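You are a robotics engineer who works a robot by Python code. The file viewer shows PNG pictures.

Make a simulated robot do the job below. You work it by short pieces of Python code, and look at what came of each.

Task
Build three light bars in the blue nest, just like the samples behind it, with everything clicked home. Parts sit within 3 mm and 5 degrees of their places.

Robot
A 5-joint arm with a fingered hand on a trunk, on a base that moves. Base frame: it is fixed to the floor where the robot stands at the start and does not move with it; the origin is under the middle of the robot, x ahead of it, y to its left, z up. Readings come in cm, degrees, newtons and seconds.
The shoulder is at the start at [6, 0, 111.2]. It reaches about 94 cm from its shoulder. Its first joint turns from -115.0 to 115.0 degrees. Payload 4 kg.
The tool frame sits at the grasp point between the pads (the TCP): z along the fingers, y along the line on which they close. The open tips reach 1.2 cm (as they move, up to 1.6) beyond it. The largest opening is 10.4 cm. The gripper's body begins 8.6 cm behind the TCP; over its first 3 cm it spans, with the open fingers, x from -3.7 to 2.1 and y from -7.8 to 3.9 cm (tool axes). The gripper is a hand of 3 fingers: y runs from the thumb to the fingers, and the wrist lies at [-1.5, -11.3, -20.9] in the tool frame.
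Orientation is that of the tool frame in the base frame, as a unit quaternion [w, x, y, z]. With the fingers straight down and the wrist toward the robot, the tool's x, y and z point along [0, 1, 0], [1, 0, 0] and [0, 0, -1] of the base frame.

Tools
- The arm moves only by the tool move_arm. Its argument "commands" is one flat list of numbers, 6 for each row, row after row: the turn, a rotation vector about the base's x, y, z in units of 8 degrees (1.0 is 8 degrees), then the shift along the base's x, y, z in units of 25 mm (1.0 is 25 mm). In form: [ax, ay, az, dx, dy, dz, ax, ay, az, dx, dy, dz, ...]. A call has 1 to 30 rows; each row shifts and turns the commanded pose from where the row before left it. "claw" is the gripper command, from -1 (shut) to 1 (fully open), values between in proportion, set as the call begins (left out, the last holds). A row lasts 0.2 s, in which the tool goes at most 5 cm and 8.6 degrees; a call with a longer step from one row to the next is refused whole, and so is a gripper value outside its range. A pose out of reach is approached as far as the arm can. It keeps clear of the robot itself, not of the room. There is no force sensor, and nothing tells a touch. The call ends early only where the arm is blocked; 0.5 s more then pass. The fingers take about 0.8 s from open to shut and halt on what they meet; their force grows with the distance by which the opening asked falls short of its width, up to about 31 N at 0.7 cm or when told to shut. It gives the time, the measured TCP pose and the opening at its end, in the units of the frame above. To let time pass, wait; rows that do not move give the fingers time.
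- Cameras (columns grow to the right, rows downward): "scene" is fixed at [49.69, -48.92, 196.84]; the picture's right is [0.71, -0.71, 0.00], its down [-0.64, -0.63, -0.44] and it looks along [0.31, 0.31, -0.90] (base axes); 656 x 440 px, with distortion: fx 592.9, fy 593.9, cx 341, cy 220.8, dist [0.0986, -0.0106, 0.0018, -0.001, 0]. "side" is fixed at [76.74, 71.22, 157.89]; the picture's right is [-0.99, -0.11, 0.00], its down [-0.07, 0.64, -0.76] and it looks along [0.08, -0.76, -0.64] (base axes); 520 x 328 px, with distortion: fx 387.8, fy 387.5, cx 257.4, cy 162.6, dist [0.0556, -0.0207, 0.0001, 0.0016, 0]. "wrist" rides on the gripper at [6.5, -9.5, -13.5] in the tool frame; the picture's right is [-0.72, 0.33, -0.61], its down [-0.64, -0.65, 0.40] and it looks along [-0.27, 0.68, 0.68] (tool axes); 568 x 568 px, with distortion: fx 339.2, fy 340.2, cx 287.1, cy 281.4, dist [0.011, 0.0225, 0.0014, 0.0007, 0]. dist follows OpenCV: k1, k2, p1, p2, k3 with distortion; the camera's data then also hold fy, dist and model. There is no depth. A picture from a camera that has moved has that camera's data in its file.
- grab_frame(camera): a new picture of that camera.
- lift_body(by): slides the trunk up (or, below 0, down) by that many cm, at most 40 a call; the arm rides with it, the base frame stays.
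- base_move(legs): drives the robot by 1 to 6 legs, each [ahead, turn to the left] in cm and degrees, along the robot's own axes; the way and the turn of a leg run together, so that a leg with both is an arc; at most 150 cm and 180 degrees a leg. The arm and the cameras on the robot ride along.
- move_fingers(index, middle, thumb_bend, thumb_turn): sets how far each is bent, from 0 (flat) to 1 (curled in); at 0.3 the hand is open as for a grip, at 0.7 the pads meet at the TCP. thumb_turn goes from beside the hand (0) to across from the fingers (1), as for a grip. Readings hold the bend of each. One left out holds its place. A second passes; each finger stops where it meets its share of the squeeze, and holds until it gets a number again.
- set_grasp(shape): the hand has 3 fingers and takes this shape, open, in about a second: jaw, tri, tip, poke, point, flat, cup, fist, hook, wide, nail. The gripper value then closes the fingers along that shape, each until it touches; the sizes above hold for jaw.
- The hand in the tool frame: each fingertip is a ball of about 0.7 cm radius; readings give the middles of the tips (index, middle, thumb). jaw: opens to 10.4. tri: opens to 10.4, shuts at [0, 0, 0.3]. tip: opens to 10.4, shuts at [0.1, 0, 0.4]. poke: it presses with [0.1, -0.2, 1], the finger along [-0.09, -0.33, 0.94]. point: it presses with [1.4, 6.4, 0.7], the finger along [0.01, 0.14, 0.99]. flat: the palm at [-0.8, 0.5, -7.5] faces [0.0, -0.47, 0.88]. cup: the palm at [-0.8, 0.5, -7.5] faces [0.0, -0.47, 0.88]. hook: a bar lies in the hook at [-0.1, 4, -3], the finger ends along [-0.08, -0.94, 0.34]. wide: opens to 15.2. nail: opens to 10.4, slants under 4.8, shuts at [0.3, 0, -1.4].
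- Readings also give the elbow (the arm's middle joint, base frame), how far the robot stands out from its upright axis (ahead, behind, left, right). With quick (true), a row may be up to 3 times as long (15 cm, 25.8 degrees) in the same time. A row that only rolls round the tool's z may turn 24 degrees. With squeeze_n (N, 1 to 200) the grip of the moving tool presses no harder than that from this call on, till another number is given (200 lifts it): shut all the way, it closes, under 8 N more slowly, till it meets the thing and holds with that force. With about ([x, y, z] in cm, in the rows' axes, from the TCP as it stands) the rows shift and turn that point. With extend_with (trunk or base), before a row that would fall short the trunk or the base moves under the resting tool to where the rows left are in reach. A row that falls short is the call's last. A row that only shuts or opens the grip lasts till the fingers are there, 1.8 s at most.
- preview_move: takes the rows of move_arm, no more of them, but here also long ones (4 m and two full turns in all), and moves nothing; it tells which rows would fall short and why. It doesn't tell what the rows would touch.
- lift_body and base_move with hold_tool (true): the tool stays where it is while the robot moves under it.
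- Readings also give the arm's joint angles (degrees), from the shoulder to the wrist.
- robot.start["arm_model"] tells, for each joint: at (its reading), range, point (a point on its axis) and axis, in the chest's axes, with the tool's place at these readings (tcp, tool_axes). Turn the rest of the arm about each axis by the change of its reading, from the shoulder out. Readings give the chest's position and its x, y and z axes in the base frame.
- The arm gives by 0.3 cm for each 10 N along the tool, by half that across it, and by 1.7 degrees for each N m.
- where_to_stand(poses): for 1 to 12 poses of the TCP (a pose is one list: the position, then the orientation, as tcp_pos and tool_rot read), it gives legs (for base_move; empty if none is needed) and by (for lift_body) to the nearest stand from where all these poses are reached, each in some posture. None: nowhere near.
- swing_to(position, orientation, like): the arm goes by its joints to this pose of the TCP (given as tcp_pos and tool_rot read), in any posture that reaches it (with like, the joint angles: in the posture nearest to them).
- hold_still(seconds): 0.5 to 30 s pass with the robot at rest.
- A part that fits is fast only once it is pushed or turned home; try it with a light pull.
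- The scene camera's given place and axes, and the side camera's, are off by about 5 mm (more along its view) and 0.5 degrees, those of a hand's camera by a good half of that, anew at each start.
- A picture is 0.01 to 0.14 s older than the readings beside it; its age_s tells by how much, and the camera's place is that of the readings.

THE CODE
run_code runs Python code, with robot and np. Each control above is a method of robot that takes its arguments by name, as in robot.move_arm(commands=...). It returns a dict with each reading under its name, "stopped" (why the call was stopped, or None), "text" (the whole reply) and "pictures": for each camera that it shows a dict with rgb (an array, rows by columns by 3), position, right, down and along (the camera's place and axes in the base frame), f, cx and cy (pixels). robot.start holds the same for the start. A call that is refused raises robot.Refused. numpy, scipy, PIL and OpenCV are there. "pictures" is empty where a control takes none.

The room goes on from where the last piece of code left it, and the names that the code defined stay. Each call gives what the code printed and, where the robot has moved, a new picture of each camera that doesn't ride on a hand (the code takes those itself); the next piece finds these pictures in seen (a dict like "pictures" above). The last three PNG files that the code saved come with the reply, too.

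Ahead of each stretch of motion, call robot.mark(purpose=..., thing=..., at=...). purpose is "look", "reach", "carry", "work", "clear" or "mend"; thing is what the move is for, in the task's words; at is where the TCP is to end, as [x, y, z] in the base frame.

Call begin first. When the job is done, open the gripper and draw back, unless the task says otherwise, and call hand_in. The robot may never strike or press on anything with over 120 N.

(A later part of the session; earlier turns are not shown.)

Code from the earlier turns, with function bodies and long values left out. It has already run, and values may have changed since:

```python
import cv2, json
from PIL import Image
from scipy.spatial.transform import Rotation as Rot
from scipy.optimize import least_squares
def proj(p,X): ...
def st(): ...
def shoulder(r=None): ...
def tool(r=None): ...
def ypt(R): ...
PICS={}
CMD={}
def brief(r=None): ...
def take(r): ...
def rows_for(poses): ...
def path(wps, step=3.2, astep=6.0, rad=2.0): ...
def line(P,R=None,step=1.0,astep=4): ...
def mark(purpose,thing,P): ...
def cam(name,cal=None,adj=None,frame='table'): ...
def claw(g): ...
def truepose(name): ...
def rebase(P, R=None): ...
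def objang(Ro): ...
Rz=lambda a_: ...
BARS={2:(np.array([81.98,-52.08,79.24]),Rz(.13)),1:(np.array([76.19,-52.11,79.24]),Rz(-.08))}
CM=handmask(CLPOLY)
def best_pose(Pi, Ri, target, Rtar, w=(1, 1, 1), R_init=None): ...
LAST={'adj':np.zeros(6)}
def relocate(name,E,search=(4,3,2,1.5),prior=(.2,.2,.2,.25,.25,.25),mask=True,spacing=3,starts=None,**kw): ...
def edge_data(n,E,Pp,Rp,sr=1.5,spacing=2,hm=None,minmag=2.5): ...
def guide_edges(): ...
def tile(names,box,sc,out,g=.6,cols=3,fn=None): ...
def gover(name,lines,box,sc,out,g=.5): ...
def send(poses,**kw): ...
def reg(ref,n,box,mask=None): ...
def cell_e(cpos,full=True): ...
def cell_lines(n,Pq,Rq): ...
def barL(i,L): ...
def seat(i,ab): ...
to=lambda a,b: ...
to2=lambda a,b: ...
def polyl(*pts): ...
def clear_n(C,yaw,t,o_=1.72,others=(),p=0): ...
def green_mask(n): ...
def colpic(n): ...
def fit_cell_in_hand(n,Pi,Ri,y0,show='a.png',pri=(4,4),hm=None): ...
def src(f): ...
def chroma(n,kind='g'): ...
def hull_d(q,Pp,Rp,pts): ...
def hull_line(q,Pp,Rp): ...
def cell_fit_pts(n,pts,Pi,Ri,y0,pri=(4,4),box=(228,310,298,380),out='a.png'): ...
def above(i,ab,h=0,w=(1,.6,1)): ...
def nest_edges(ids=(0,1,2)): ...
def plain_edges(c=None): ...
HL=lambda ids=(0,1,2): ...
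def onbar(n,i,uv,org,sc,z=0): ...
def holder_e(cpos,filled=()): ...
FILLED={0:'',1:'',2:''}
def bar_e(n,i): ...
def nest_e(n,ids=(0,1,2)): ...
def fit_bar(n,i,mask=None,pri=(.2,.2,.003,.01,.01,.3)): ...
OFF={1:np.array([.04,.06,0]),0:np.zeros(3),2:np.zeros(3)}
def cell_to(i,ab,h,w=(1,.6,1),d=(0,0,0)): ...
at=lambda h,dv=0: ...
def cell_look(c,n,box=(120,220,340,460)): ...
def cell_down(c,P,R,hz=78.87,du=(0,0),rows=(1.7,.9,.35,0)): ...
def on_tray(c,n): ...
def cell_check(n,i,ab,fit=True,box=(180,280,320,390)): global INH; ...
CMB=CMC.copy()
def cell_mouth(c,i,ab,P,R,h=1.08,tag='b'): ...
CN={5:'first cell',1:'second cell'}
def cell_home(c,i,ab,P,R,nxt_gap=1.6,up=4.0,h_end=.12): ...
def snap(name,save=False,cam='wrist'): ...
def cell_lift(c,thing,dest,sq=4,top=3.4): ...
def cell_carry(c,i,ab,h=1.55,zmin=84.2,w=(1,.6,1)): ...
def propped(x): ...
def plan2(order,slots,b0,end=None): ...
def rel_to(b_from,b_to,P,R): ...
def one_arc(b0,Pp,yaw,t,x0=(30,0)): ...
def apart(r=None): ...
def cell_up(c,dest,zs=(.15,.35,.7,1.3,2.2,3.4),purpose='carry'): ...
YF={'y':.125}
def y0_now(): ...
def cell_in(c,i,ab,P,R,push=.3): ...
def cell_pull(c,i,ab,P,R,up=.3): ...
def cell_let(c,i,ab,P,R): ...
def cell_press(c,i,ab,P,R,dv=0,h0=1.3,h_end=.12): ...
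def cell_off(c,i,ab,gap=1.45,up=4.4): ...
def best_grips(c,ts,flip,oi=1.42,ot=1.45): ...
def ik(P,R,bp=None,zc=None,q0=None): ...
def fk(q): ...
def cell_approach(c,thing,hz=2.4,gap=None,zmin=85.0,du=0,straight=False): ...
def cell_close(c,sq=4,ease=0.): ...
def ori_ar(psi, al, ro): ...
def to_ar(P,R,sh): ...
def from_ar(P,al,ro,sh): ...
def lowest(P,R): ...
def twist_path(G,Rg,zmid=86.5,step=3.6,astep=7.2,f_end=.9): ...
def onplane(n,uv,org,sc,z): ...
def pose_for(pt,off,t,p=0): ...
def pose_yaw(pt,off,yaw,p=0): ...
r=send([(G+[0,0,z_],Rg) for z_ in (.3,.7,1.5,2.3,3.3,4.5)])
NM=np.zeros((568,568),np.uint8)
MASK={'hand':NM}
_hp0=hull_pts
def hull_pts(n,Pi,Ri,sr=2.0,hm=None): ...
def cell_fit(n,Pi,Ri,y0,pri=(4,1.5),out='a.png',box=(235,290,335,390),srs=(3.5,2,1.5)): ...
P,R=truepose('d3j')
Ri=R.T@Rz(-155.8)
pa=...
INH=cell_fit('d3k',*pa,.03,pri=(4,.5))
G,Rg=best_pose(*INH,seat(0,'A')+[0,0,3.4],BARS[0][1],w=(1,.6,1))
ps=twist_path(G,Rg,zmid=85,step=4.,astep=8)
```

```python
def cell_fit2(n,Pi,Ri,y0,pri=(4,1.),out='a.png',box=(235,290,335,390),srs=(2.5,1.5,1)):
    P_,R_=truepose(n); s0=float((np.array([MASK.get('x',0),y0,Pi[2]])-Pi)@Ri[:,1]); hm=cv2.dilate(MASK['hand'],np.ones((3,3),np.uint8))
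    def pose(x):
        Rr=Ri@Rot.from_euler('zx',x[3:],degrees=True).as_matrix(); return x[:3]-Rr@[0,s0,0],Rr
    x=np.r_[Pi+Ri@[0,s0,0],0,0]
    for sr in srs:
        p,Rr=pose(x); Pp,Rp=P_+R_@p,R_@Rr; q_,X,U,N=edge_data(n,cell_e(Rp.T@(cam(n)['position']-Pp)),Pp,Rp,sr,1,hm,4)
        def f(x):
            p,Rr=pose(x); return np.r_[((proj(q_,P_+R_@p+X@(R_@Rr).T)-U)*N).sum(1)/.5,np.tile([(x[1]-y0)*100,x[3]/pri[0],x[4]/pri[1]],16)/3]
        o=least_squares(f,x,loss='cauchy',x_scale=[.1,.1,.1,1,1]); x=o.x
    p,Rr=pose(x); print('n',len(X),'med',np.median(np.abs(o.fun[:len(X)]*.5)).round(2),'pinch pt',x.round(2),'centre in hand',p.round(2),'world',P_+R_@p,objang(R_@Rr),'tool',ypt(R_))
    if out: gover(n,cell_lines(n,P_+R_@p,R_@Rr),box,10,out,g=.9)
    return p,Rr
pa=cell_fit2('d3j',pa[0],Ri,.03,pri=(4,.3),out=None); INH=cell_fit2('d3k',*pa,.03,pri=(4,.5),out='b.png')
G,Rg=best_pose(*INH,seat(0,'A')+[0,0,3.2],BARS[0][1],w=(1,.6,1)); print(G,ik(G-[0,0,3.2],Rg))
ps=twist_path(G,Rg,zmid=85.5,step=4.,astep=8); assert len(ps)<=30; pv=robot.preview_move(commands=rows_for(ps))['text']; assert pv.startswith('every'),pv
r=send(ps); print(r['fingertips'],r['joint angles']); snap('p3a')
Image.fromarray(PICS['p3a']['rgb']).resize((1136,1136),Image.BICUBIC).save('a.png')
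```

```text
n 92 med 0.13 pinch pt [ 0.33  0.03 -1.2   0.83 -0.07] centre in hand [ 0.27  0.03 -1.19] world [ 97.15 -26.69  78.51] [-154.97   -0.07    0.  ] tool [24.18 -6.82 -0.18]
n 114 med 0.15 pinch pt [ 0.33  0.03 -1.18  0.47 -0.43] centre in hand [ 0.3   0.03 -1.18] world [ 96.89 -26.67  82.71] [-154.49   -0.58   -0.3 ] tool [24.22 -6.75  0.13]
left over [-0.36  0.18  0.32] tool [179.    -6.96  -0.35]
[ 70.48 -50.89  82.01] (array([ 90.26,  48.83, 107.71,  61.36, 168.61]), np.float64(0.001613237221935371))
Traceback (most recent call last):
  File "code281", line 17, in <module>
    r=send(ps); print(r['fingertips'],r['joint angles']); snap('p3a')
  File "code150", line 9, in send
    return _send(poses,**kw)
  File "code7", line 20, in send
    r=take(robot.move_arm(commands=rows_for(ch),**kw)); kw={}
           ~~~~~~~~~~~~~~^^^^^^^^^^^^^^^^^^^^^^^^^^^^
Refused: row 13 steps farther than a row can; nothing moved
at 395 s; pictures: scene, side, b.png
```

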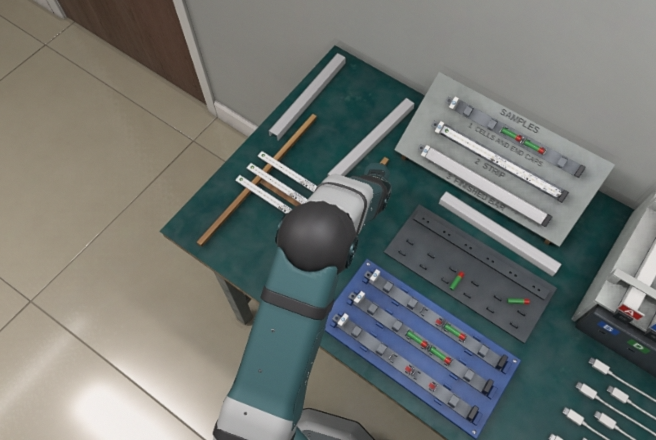

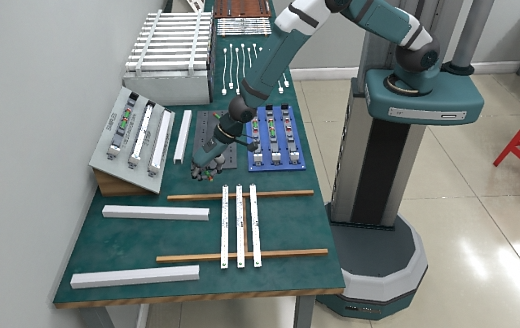

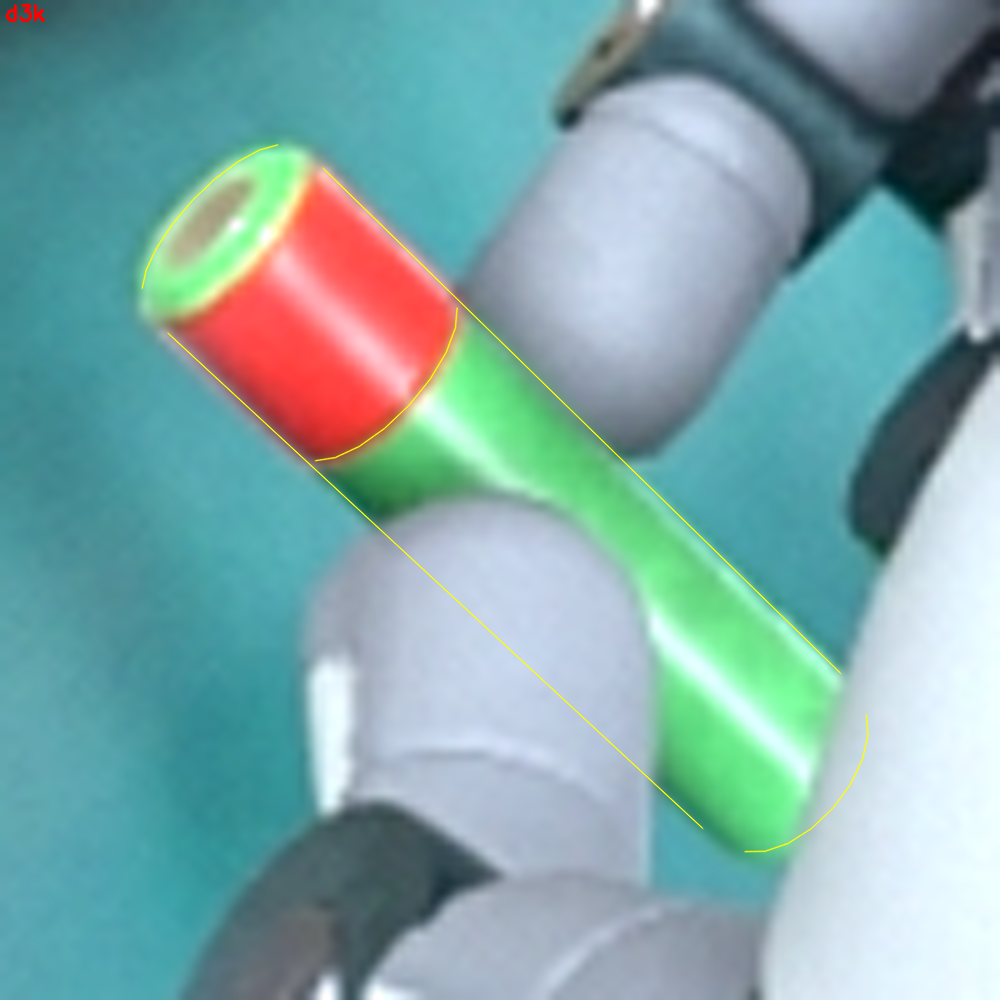

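```python
def twist_path(G,Rg,zmid=86.5,step=3.6,astep=7.2,f_end=.9,f0=0.):
    sh=shoulder(); P0=CMD['P']; _,a0,r0=to_ar(P0,CMD['R'],sh); _,a1,r1=to_ar(G,Rg,sh)
    def at(x):
        k_=np.clip((x-f0)/(f_end-f0),0,1); k_=.5*k_+.5*(3*k_*k_-2*k_**3); p=P0+(G-P0)*x; p[2]+=(zmid-.5*(P0[2]+G[2]))*min(1,np.sin(np.pi*x)*1.6); return p,from_ar(p,a0+(a1-a0)*k_,r0+(r1-r0)*k_,sh)
    xs=np.linspace(0,1,201); D=[at(x) for x in xs]
    Rs=Rot.from_matrix([d[1] for d in D]); ds=np.maximum(np.linalg.norm(np.diff([d[0] for d in D],axis=0),axis=1)/step,np.degrees((Rs[1:]*Rs[:-1].inv()).magnitude())/astep)
    S=np.r_[0,np.cumsum(ds)]; n_=int(np.ceil(S[-1]))+1; w=np.ones(n_); w[0]=.5; w[-1]=.45; ss=np.cumsum(w)/w.sum()*S[-1]
    return [at(x) for x in np.interp(ss,S,xs)]
ps=twist_path(G,Rg,zmid=85.5,step=4.,astep=8.1); assert len(ps)<=30; pv=robot.preview_move(commands=rows_for(ps))['text']; assert pv.startswith('every'),pv
r=send(ps); print(r['fingertips'],r['joint angles']); snap('p3a')
Image.fromarray(PICS['p3a']['rgb']).resize((1136,1136),Image.BICUBIC).save('a.png')
```

```text
t=400.9 P=[ 70.38 -51.    81.96] ypt=[179.   -7.1  -0.5] err=[-0.11 -0.11 -0.05] gap=0.64 base=[ 36.07 -50.1   80.22] zc=111.21 stop=None
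[[0.37, 0.91, -1.44], [-1.01, -0.23, -5.72], [0.26, -1.3, -1.45]] [90.3, 44.4, 0.0, 109.1, 0.0, 64.7, 168.3]
at 401 s; pictures: scene, side, a.png
```

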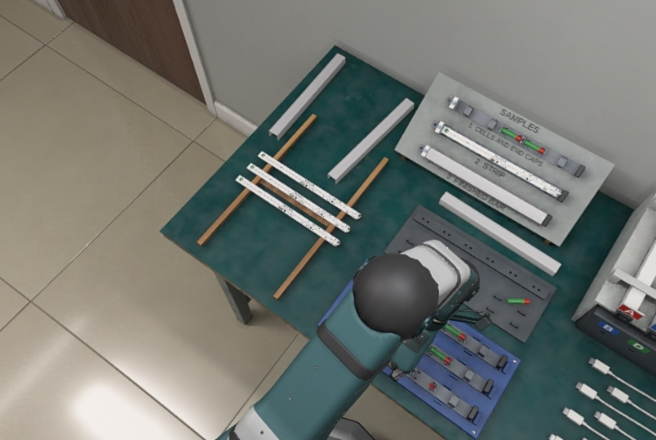

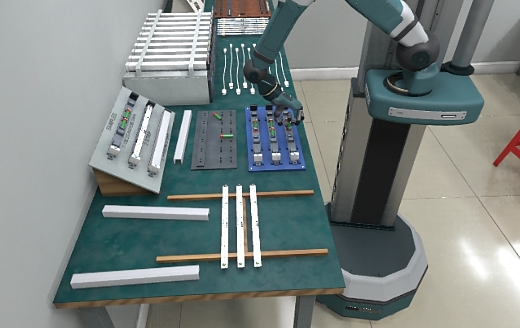

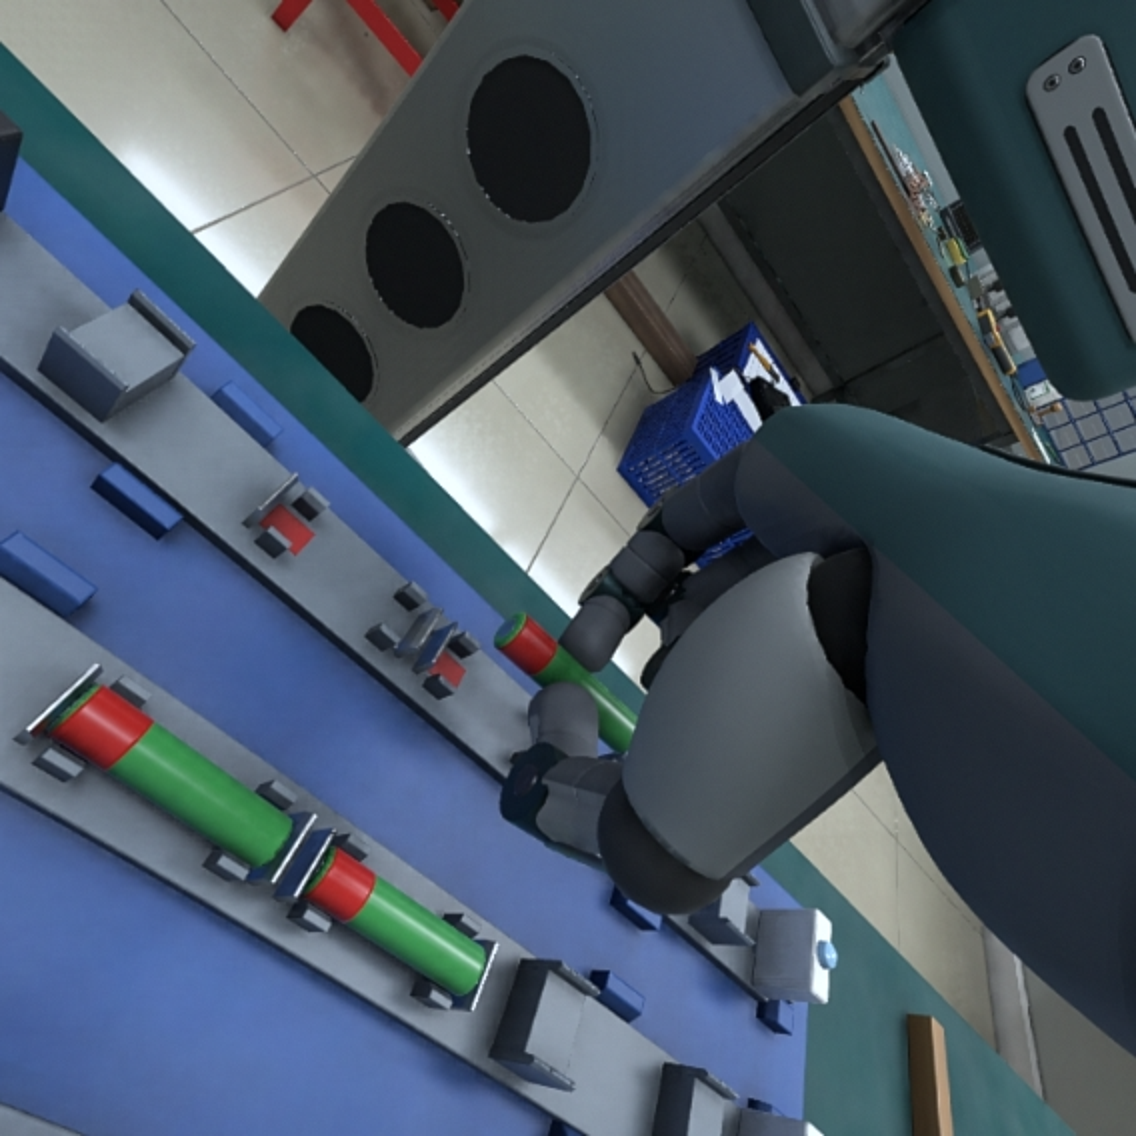

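```python
def bar_e(n,i):
    c=BARS[i][1].T@(cam(n)['position']-BARS[i][0]); m_=np.array([-1 if cam(n)['along'][0]<-.1 else 1,1,1])
    return [np.array(l,float)*m_ for l in plain_edges()+holder_e(c*m_,FILLED[i])*2]
def nest_e(n,ids=(0,1,2)):
    g_=guide_edges()
    if cam(n)['along'][0]<-.1: g_=[np.array(l)+[3.94,0,0] for l in g_]
    return sum([barL(i,bar_e(n,i)) for i in ids],[])+g_
n='p3a'; NMB=cv2.dilate(NM,np.ones((5,5),np.uint8)); cv2.line(NMB,(256,315),(318,372),1,28); cv2.ellipse(NMB,(335,415),(42,45),0,0,360,1,-1); CMB_TIP=CMB; CMB=NMB
LAST['adj']=np.zeros(6); P,R=relocate(n,nest_e(n),mask=CMB,spacing=2,prior=(.3,.3,.3,.25,.25,.25))
INH=cell_fit2(n,*INH,.0,pri=(3,.7),out='b.png'); print('cell - seat',P+R@INH[0]-seat(0,'A'))
gover(n,nest_e(n),(0,120,380,560),3,'a.png',g=.8)
```

```text
reloc [ 0.21  0.02 -0.05  0.45 -0.19  0.07] score [12.7 12.7 20.9 12.7 12.7 10.6 12.7 15. ]
n 131 med 0.16 pinch pt [ 0.32 -0.   -1.06  1.66 -0.2 ] centre in hand [ 0.32 -0.   -1.06] world [ 70.61 -51.39  82.85] [2.21 0.14 0.23] tool [179.19  -7.65  -0.43]
cell - seat [ 0.16 -0.06  2.91]
at 401 s; pictures: b.png, a.png
```

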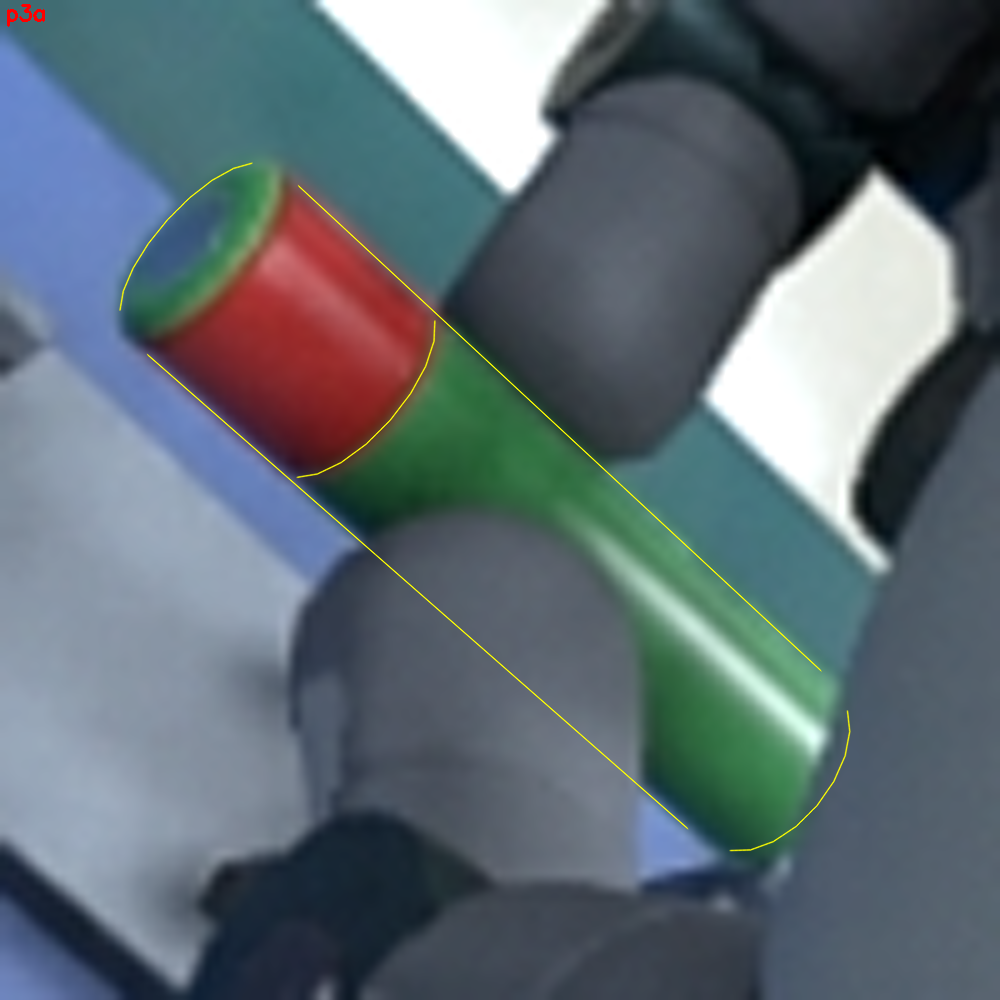

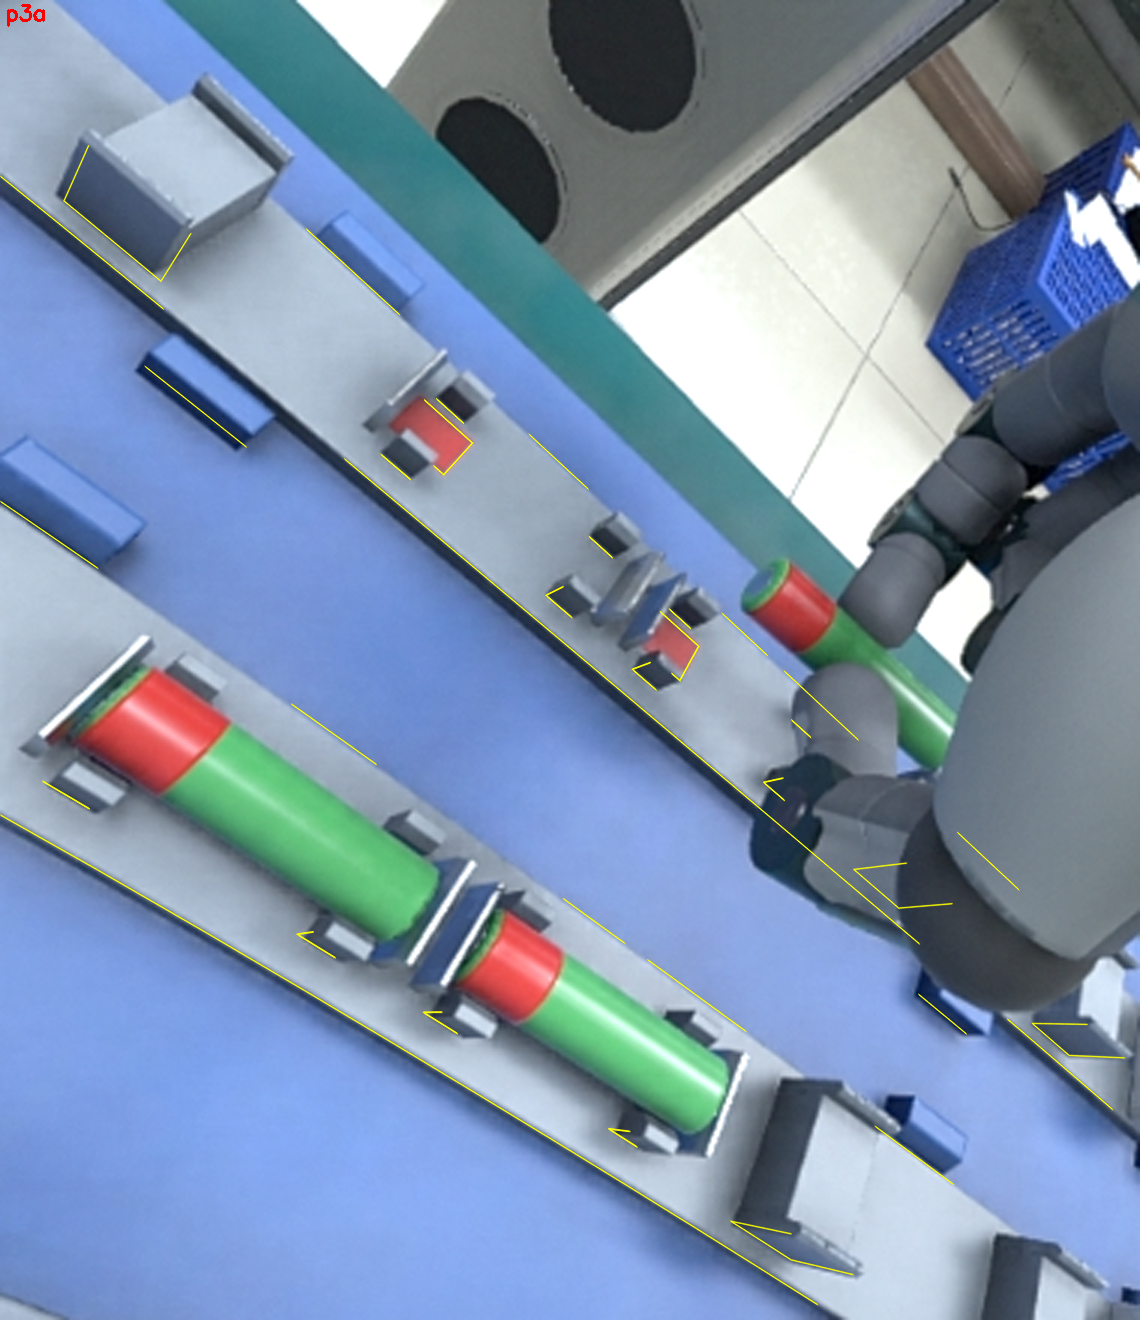

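```python
YF['y']=-.04; INH=cell_fit2('p3a',*INH,-.04,pri=(3,.7),out=None)
def cell_check(n,i,ab,fit=True,box=(200,280,340,400)):
    global INH
    P,R=relocate(n,nest_e(n),mask=CMB,spacing=2,prior=(.2,.2,.2,.15,.15,.15))
    if fit: INH=cell_fit2(n,*INH,y0_now(),out=None,pri=(2,.7),srs=(2,1.5,1))
    print('cell - seat',P+R@INH[0]-seat(i,ab)-OFF[i],objang(R@INH[1]))
    m_=np.array([-1 if cam(n)['along'][0]<-.1 else 1,1,1])
    gover(n,[l+OFF[i] for l in barL(i,[l*m_ for l in holder_e([0,9*m_[0],9])])]+[hull_line(cam(n),P+R@INH[0],R@INH[1]) if fit else hull_line(cam(n),seat(i,ab)+OFF[i],BARS[i][1])],box,8,'a.png',g=.8); return P,R
rebase(P,R); G,Rg=cell_to(0,'A',1.15); print(G-P,ik(G,Rg))
r=send([(G+[0,0,z_],Rg) for z_ in (1.,.3,0)]); snap('p3b'); P,R=cell_check('p3b',0,'A')
```

```text
n 130 med 0.16 pinch pt [ 0.32 -0.04 -1.1   0.03 -0.11] centre in hand [ 0.34 -0.04 -1.11] world [ 70.65 -51.42  82.9 ] [2.24 0.03 0.23] tool [179.19  -7.65  -0.43]
left over [-1.33  0.64  1.2 ] tool [178.14  -6.27  -0.79]
[-0.2   0.06 -1.82] (array([ 90.11,  47.21, 108.19,  62.82, 169.83]), np.float64(0.001427562405230602))
t=402.5 P=[ 70.13 -50.92  80.2 ] ypt=[177.9  -6.1  -0.8] err=[-0.29 -0.05  0.17] gap=0.64 base=[ 36.07 -50.11  80.22] zc=111.21 stop=None
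reloc [ 0.15 -0.15 -0.01  0.23 -0.1  -0.01] score [19.6 20.5  9.7 17.1 19.6 19.6 20.2 19.6]
n 129 med 0.21 pinch pt [ 0.29 -0.04 -1.1  -0.47  0.21] centre in hand [ 0.33 -0.04 -1.1 ] world [ 70.49 -51.27  81.1 ] [ 0.62 -1.    0.63] tool [177.99  -6.4   -0.77]
cell - seat [0.04 0.06 1.15] [ 0.62 -1.    0.63]
at 402 s; pictures: scene, side, a.png
```

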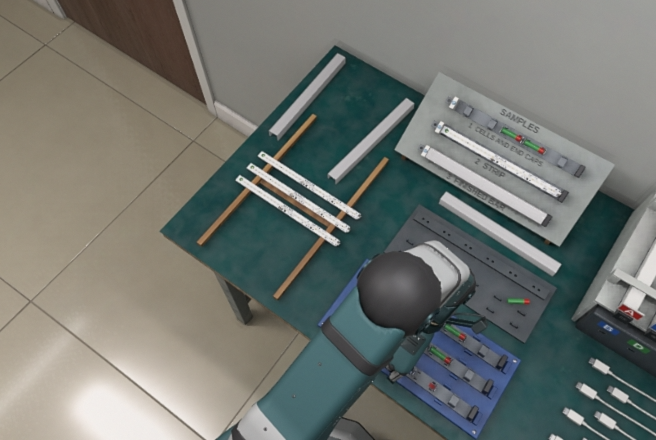

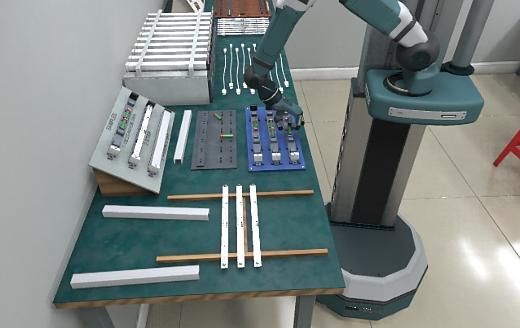

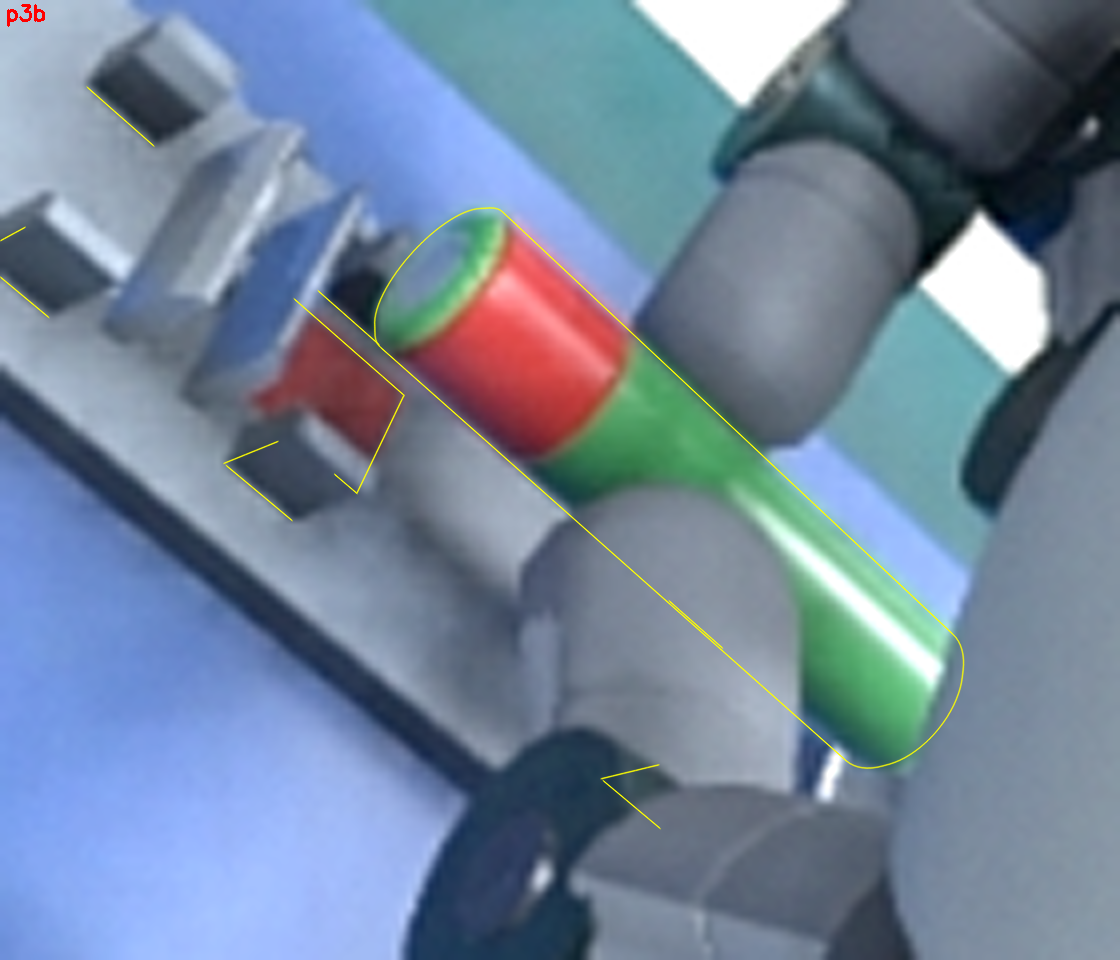

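```python
P,R=cell_in(3,0,'A',P,R,push=.25); print(st()['joint angles'])
```

```text
left over [-1.    0.49  0.9 ] tool [178.32  -6.4   -0.64]
t=403.9 P=[ 70.08 -50.92  78.96] ypt=[178.   -6.1  -0.7] err=[-0.33 -0.04  0.32] gap=0.71 base=[ 36.06 -50.11  80.22] zc=111.22 stop=None
[[0.41, 0.79, -1.45], [-1.01, -0.23, -5.72], [0.24, -1.2, -1.68]]
reloc [ 0.21  0.05 -0.04  0.25 -0.12  0.04] score [19.7 12.2 19.7 20.7 20.6 12.1 19.  19.7]
cell - seat [-0.08  0.09 -0.01] [ 0.62 -1.06  0.51]
lag [-0.07  0.09  0.24]
[90.0, 48.5, 0.0, 108.3, 0.0, 61.4, 170.2]
at 404 s; pictures: scene, side, a.png
```

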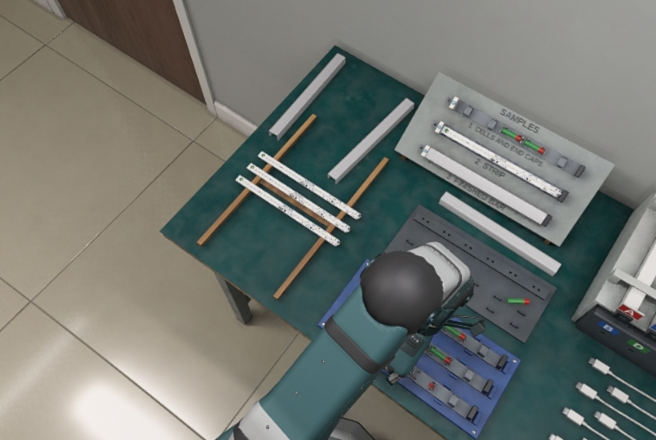

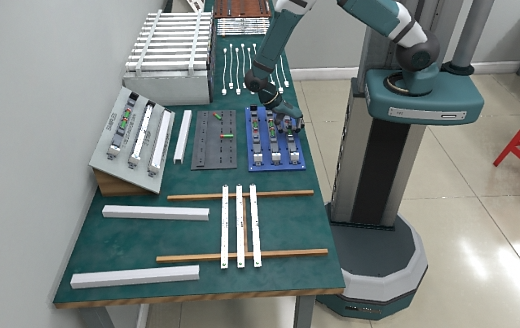

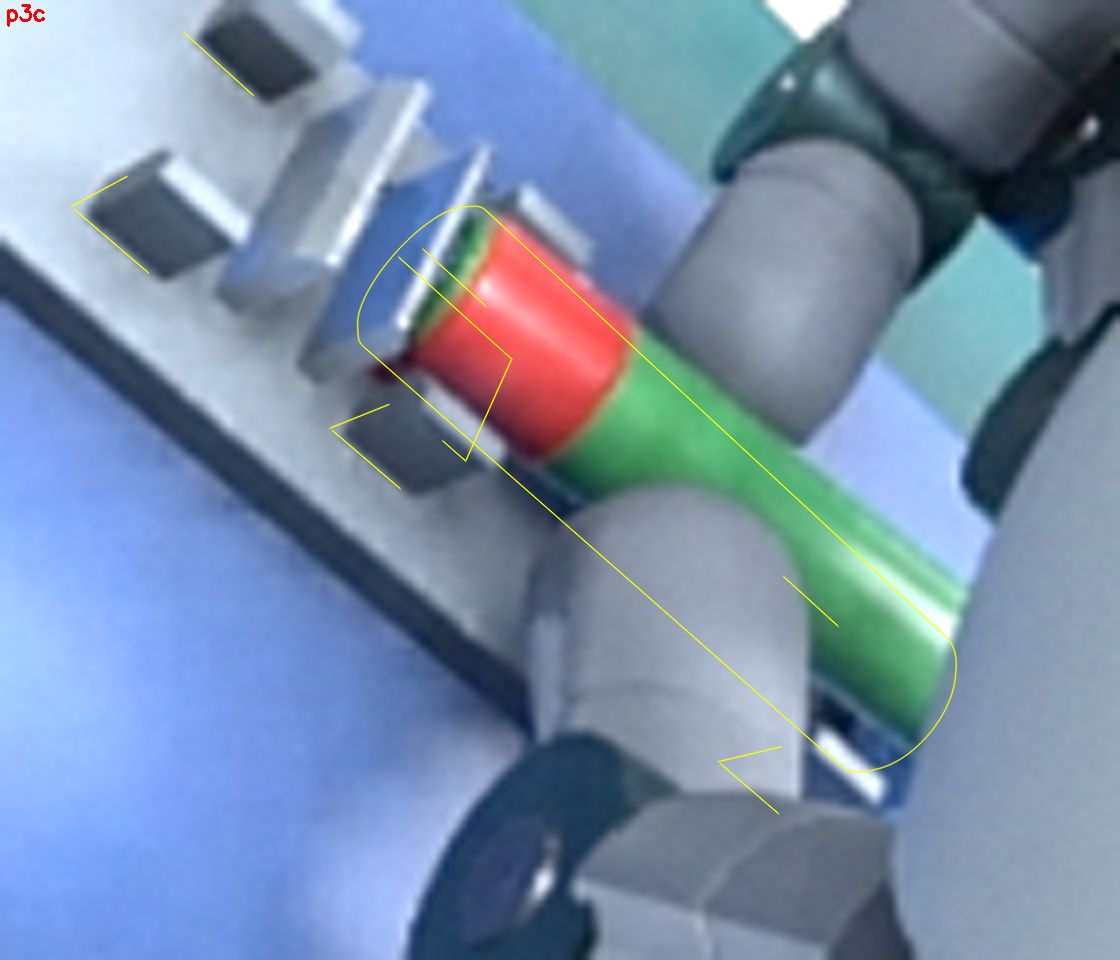

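```python
MASK['pt']=np.array([.32,.03,-1.25])
def cell_let(c,i,ab,P,R,dv=0,h=1.55):
    Rg=CMD['R']; S_=seat(i,ab)+OFF[i]; at=lambda h,d:S_+[0,d,h]-Rg@MASK['pt']; G=CMD['P'].copy(); G[2]=P[2]+.02
    mark('work',CN[c],at(.7,dv))
    r=send([(G,Rg)]*2,claw=claw(1.6))
    ps=[G+[0,0,.7],at(h,dv*.6),at(h,dv)]; _,al,ro=to_ar(G,Rg,shoulder())
    r=send([(p,from_ar(p,al,ro,shoulder())) for p in ps]); n='p%dr'%c; snap(n); print(r['fingertips'])
    P,R=relocate(n,nest_e(n),mask=CMB,spacing=2,prior=(.2,.2,.2,.15,.15,.15)); print('pinch - seat',P+R@MASK['pt']-S_)
    m_=np.array([-1 if cam(n)['along'][0]<-.1 else 1,1,1])
    gover(n,[l+OFF[i] for l in barL(i,[l*m_ for l in holder_e([0,9*m_[0],9])])]+[hull_line(cam(n),S_,BARS[i][1])],(180,270,340,410),7,'a.png',g=.8); return P,R
P,R=cell_let(3,0,'A',P,R,dv=.55)
```

```text
t=404.9 P=[ 70.07 -50.93  79.  ] ypt=[178.   -6.1  -0.7] err=[-0.34 -0.05  0.11] gap=1.65 base=[ 36.07 -50.1   80.22] zc=111.21 stop=None
t=406.2 P=[ 70.1  -50.18  80.37] ypt=[178.8  -6.   -0.6] err=[-0.39  0.14  0.08] gap=1.59 base=[ 35.97 -50.09  80.22] zc=111.21 stop=None
[[0.34, 1.64, -1.35], [-1.0, -0.35, -4.64], [0.23, -1.52, -1.48]]
reloc [ 0.22 -0.07 -0.05  0.26 -0.16  0.09] score [20.2 11.9 14.3 17.8 20.2 20.2]
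pinch - seat [-0.12  0.61  1.56]
at 406 s; pictures: scene, side, a.png
```

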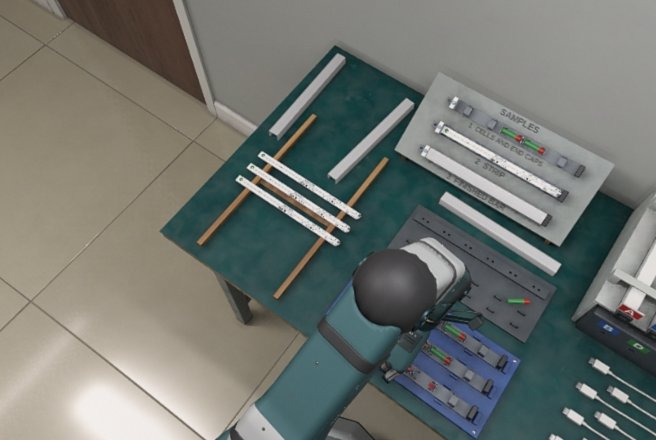

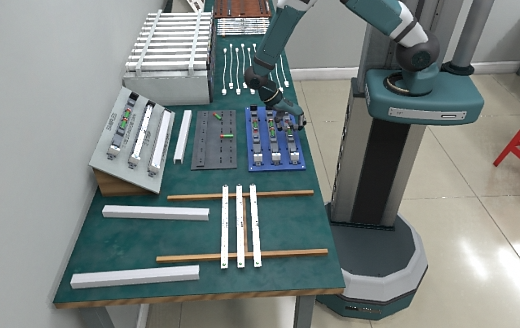

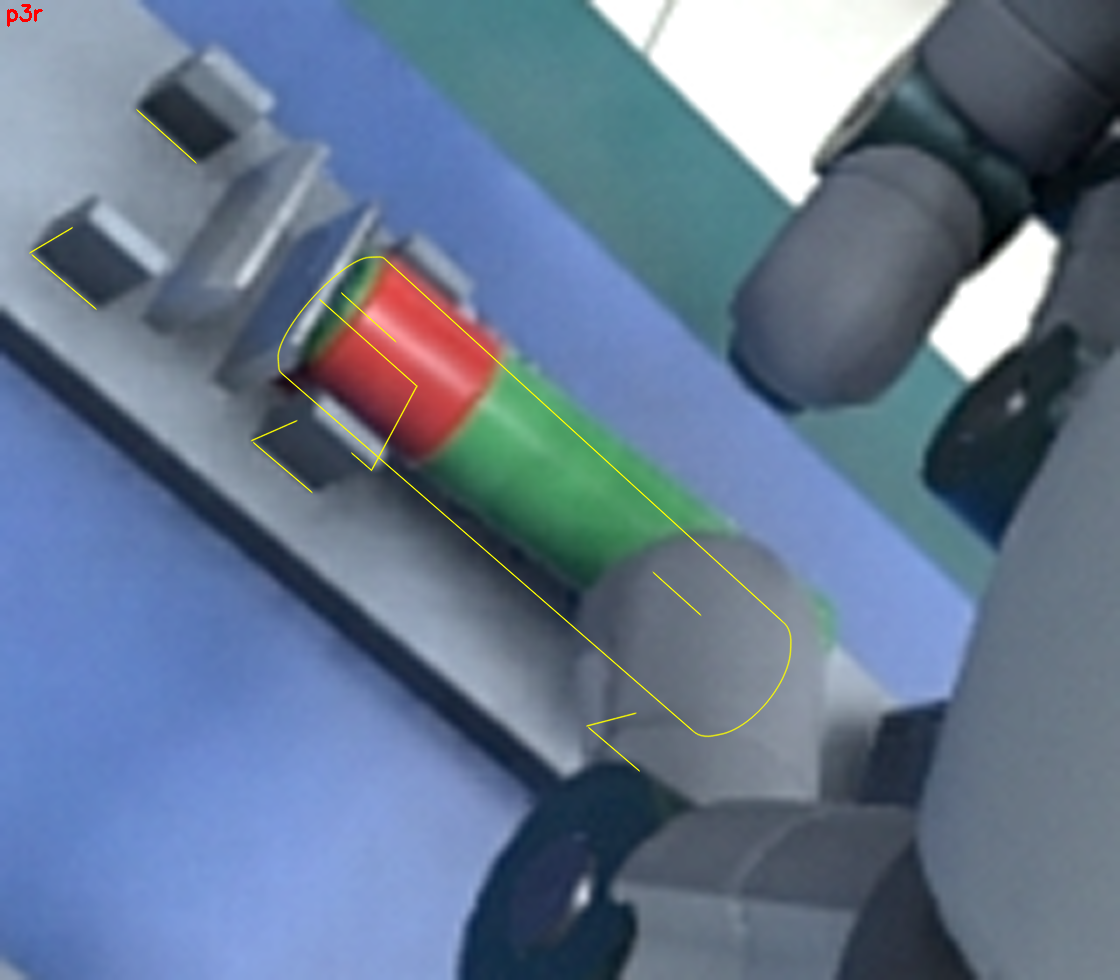

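```python
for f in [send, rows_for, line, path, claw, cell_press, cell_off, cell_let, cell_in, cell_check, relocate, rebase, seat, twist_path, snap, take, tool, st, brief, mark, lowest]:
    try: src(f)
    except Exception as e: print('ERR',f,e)
print(MASK.keys(), YF, LAST.keys())
brief()
```

```text
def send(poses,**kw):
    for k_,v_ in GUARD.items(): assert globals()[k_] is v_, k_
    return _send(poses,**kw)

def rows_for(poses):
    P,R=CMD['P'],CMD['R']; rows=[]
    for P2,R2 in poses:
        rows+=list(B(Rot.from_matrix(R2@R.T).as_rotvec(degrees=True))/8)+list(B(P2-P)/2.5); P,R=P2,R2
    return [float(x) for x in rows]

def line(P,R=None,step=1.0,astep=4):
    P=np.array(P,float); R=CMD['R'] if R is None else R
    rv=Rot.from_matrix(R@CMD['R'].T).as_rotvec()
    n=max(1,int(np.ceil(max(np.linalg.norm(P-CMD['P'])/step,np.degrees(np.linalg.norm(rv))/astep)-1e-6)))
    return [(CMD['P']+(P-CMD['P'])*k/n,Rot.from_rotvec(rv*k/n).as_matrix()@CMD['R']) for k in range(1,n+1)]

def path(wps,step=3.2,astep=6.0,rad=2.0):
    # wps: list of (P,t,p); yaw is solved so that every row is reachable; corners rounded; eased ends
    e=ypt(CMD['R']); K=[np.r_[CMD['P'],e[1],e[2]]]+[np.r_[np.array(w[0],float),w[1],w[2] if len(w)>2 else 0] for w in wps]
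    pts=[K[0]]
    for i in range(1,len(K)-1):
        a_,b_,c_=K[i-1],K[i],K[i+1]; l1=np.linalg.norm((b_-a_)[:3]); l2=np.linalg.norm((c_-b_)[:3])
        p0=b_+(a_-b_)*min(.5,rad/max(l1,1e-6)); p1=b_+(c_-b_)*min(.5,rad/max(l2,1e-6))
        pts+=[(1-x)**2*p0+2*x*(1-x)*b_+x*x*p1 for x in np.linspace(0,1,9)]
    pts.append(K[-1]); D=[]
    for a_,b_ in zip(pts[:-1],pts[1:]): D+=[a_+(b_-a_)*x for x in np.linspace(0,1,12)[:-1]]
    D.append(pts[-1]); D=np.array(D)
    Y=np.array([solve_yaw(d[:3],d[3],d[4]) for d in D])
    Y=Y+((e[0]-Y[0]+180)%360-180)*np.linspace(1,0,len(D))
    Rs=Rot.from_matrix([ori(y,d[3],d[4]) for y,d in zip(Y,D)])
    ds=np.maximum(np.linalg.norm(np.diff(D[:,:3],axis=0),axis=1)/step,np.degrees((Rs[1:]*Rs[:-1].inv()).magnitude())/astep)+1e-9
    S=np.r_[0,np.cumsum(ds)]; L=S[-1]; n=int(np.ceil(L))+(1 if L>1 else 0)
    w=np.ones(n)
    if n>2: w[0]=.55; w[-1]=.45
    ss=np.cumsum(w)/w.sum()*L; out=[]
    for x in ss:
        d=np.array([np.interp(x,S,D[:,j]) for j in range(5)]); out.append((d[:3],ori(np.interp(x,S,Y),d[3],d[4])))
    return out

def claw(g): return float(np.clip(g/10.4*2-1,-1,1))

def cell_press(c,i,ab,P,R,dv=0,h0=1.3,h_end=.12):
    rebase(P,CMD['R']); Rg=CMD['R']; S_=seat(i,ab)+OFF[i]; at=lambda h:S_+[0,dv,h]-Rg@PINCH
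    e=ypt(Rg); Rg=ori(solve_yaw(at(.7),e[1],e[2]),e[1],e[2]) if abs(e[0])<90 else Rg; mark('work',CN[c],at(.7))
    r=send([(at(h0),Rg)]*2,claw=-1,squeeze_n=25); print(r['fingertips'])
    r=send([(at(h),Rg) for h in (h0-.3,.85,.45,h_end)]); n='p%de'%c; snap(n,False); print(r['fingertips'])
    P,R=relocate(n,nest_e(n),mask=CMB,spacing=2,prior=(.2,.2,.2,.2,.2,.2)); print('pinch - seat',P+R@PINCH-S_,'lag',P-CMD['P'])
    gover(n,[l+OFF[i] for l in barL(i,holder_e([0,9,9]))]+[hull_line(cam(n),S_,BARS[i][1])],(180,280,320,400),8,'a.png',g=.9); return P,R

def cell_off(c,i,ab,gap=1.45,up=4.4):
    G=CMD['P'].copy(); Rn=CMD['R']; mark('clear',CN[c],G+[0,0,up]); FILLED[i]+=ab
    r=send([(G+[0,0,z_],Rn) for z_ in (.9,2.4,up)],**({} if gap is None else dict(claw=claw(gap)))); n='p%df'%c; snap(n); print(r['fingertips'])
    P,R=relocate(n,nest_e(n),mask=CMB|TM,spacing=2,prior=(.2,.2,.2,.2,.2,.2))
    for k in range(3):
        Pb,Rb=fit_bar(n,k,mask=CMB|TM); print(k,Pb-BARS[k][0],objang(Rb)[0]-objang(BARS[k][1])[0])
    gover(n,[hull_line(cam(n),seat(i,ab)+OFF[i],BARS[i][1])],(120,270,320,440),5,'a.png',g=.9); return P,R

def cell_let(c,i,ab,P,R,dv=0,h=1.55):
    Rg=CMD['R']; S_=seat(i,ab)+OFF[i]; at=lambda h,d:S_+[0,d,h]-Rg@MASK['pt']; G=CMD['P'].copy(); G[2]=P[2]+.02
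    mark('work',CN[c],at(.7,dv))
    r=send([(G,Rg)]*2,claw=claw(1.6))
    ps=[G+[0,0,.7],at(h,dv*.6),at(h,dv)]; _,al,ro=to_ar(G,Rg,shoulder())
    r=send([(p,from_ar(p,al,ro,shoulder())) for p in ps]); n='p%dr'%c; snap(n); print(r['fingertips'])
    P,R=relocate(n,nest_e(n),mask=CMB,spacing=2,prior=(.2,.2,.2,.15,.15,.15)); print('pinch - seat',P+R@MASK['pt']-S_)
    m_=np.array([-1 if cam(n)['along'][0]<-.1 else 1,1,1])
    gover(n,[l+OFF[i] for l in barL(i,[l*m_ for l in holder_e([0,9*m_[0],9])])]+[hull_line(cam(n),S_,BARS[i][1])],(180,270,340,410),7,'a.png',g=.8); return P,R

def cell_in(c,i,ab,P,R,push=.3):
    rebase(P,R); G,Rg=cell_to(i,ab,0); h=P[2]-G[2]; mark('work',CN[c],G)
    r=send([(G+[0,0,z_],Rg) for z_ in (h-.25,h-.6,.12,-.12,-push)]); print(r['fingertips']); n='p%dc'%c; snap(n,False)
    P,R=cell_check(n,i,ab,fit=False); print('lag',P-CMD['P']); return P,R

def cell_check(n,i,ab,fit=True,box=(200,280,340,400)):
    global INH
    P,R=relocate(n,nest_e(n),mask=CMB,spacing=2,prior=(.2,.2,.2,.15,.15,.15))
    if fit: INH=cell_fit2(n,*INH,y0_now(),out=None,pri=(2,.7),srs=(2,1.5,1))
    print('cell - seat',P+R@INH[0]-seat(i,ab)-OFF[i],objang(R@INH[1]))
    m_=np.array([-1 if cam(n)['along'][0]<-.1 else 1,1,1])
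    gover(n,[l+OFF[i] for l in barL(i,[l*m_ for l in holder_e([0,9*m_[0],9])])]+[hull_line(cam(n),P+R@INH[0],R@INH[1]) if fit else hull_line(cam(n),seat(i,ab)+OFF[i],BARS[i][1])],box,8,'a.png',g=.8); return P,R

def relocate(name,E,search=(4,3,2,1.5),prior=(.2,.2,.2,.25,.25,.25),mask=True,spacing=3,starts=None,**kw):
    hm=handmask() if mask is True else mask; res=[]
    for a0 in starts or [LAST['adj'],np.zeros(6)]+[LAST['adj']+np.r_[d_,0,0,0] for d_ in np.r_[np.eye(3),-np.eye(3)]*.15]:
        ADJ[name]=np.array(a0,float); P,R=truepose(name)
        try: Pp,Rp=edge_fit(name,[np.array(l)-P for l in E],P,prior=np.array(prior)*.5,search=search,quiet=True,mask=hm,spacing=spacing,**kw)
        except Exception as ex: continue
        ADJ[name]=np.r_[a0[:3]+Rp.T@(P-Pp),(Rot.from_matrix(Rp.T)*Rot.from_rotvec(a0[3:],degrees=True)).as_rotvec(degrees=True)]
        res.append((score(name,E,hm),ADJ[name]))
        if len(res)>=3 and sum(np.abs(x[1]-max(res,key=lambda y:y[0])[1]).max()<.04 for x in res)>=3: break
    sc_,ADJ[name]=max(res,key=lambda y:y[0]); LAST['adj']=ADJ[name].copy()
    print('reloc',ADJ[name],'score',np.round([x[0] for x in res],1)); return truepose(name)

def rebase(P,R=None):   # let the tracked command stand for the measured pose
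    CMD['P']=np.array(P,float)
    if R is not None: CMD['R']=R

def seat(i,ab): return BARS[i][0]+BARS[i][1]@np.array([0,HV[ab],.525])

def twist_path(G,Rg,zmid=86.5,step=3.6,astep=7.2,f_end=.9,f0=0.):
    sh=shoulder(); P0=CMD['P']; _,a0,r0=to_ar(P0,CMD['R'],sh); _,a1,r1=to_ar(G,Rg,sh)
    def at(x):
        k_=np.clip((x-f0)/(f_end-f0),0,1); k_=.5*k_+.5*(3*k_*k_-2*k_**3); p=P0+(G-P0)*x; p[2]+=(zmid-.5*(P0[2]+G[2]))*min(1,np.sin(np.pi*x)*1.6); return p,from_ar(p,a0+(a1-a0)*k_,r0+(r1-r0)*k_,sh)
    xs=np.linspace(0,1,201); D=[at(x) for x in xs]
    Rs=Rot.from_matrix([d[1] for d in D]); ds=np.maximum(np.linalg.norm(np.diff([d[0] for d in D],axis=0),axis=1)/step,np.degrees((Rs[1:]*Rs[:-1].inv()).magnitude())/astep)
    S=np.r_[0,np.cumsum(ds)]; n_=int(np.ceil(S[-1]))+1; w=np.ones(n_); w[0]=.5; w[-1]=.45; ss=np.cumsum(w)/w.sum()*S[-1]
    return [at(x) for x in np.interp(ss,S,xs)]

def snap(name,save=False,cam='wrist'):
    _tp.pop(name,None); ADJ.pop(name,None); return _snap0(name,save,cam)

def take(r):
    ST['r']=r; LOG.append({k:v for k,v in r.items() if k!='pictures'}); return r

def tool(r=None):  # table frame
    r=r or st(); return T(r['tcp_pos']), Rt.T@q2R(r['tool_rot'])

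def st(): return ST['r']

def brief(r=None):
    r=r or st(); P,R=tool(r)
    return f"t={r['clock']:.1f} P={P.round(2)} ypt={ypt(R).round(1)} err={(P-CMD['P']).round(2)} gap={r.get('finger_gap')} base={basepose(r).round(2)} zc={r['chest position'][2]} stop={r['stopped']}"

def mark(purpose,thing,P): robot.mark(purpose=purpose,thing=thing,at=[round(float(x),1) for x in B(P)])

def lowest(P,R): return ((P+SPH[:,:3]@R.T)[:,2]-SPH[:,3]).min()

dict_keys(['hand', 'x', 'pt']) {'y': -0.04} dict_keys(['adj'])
at 406 s; pictures: none, as the robot has not moved
```

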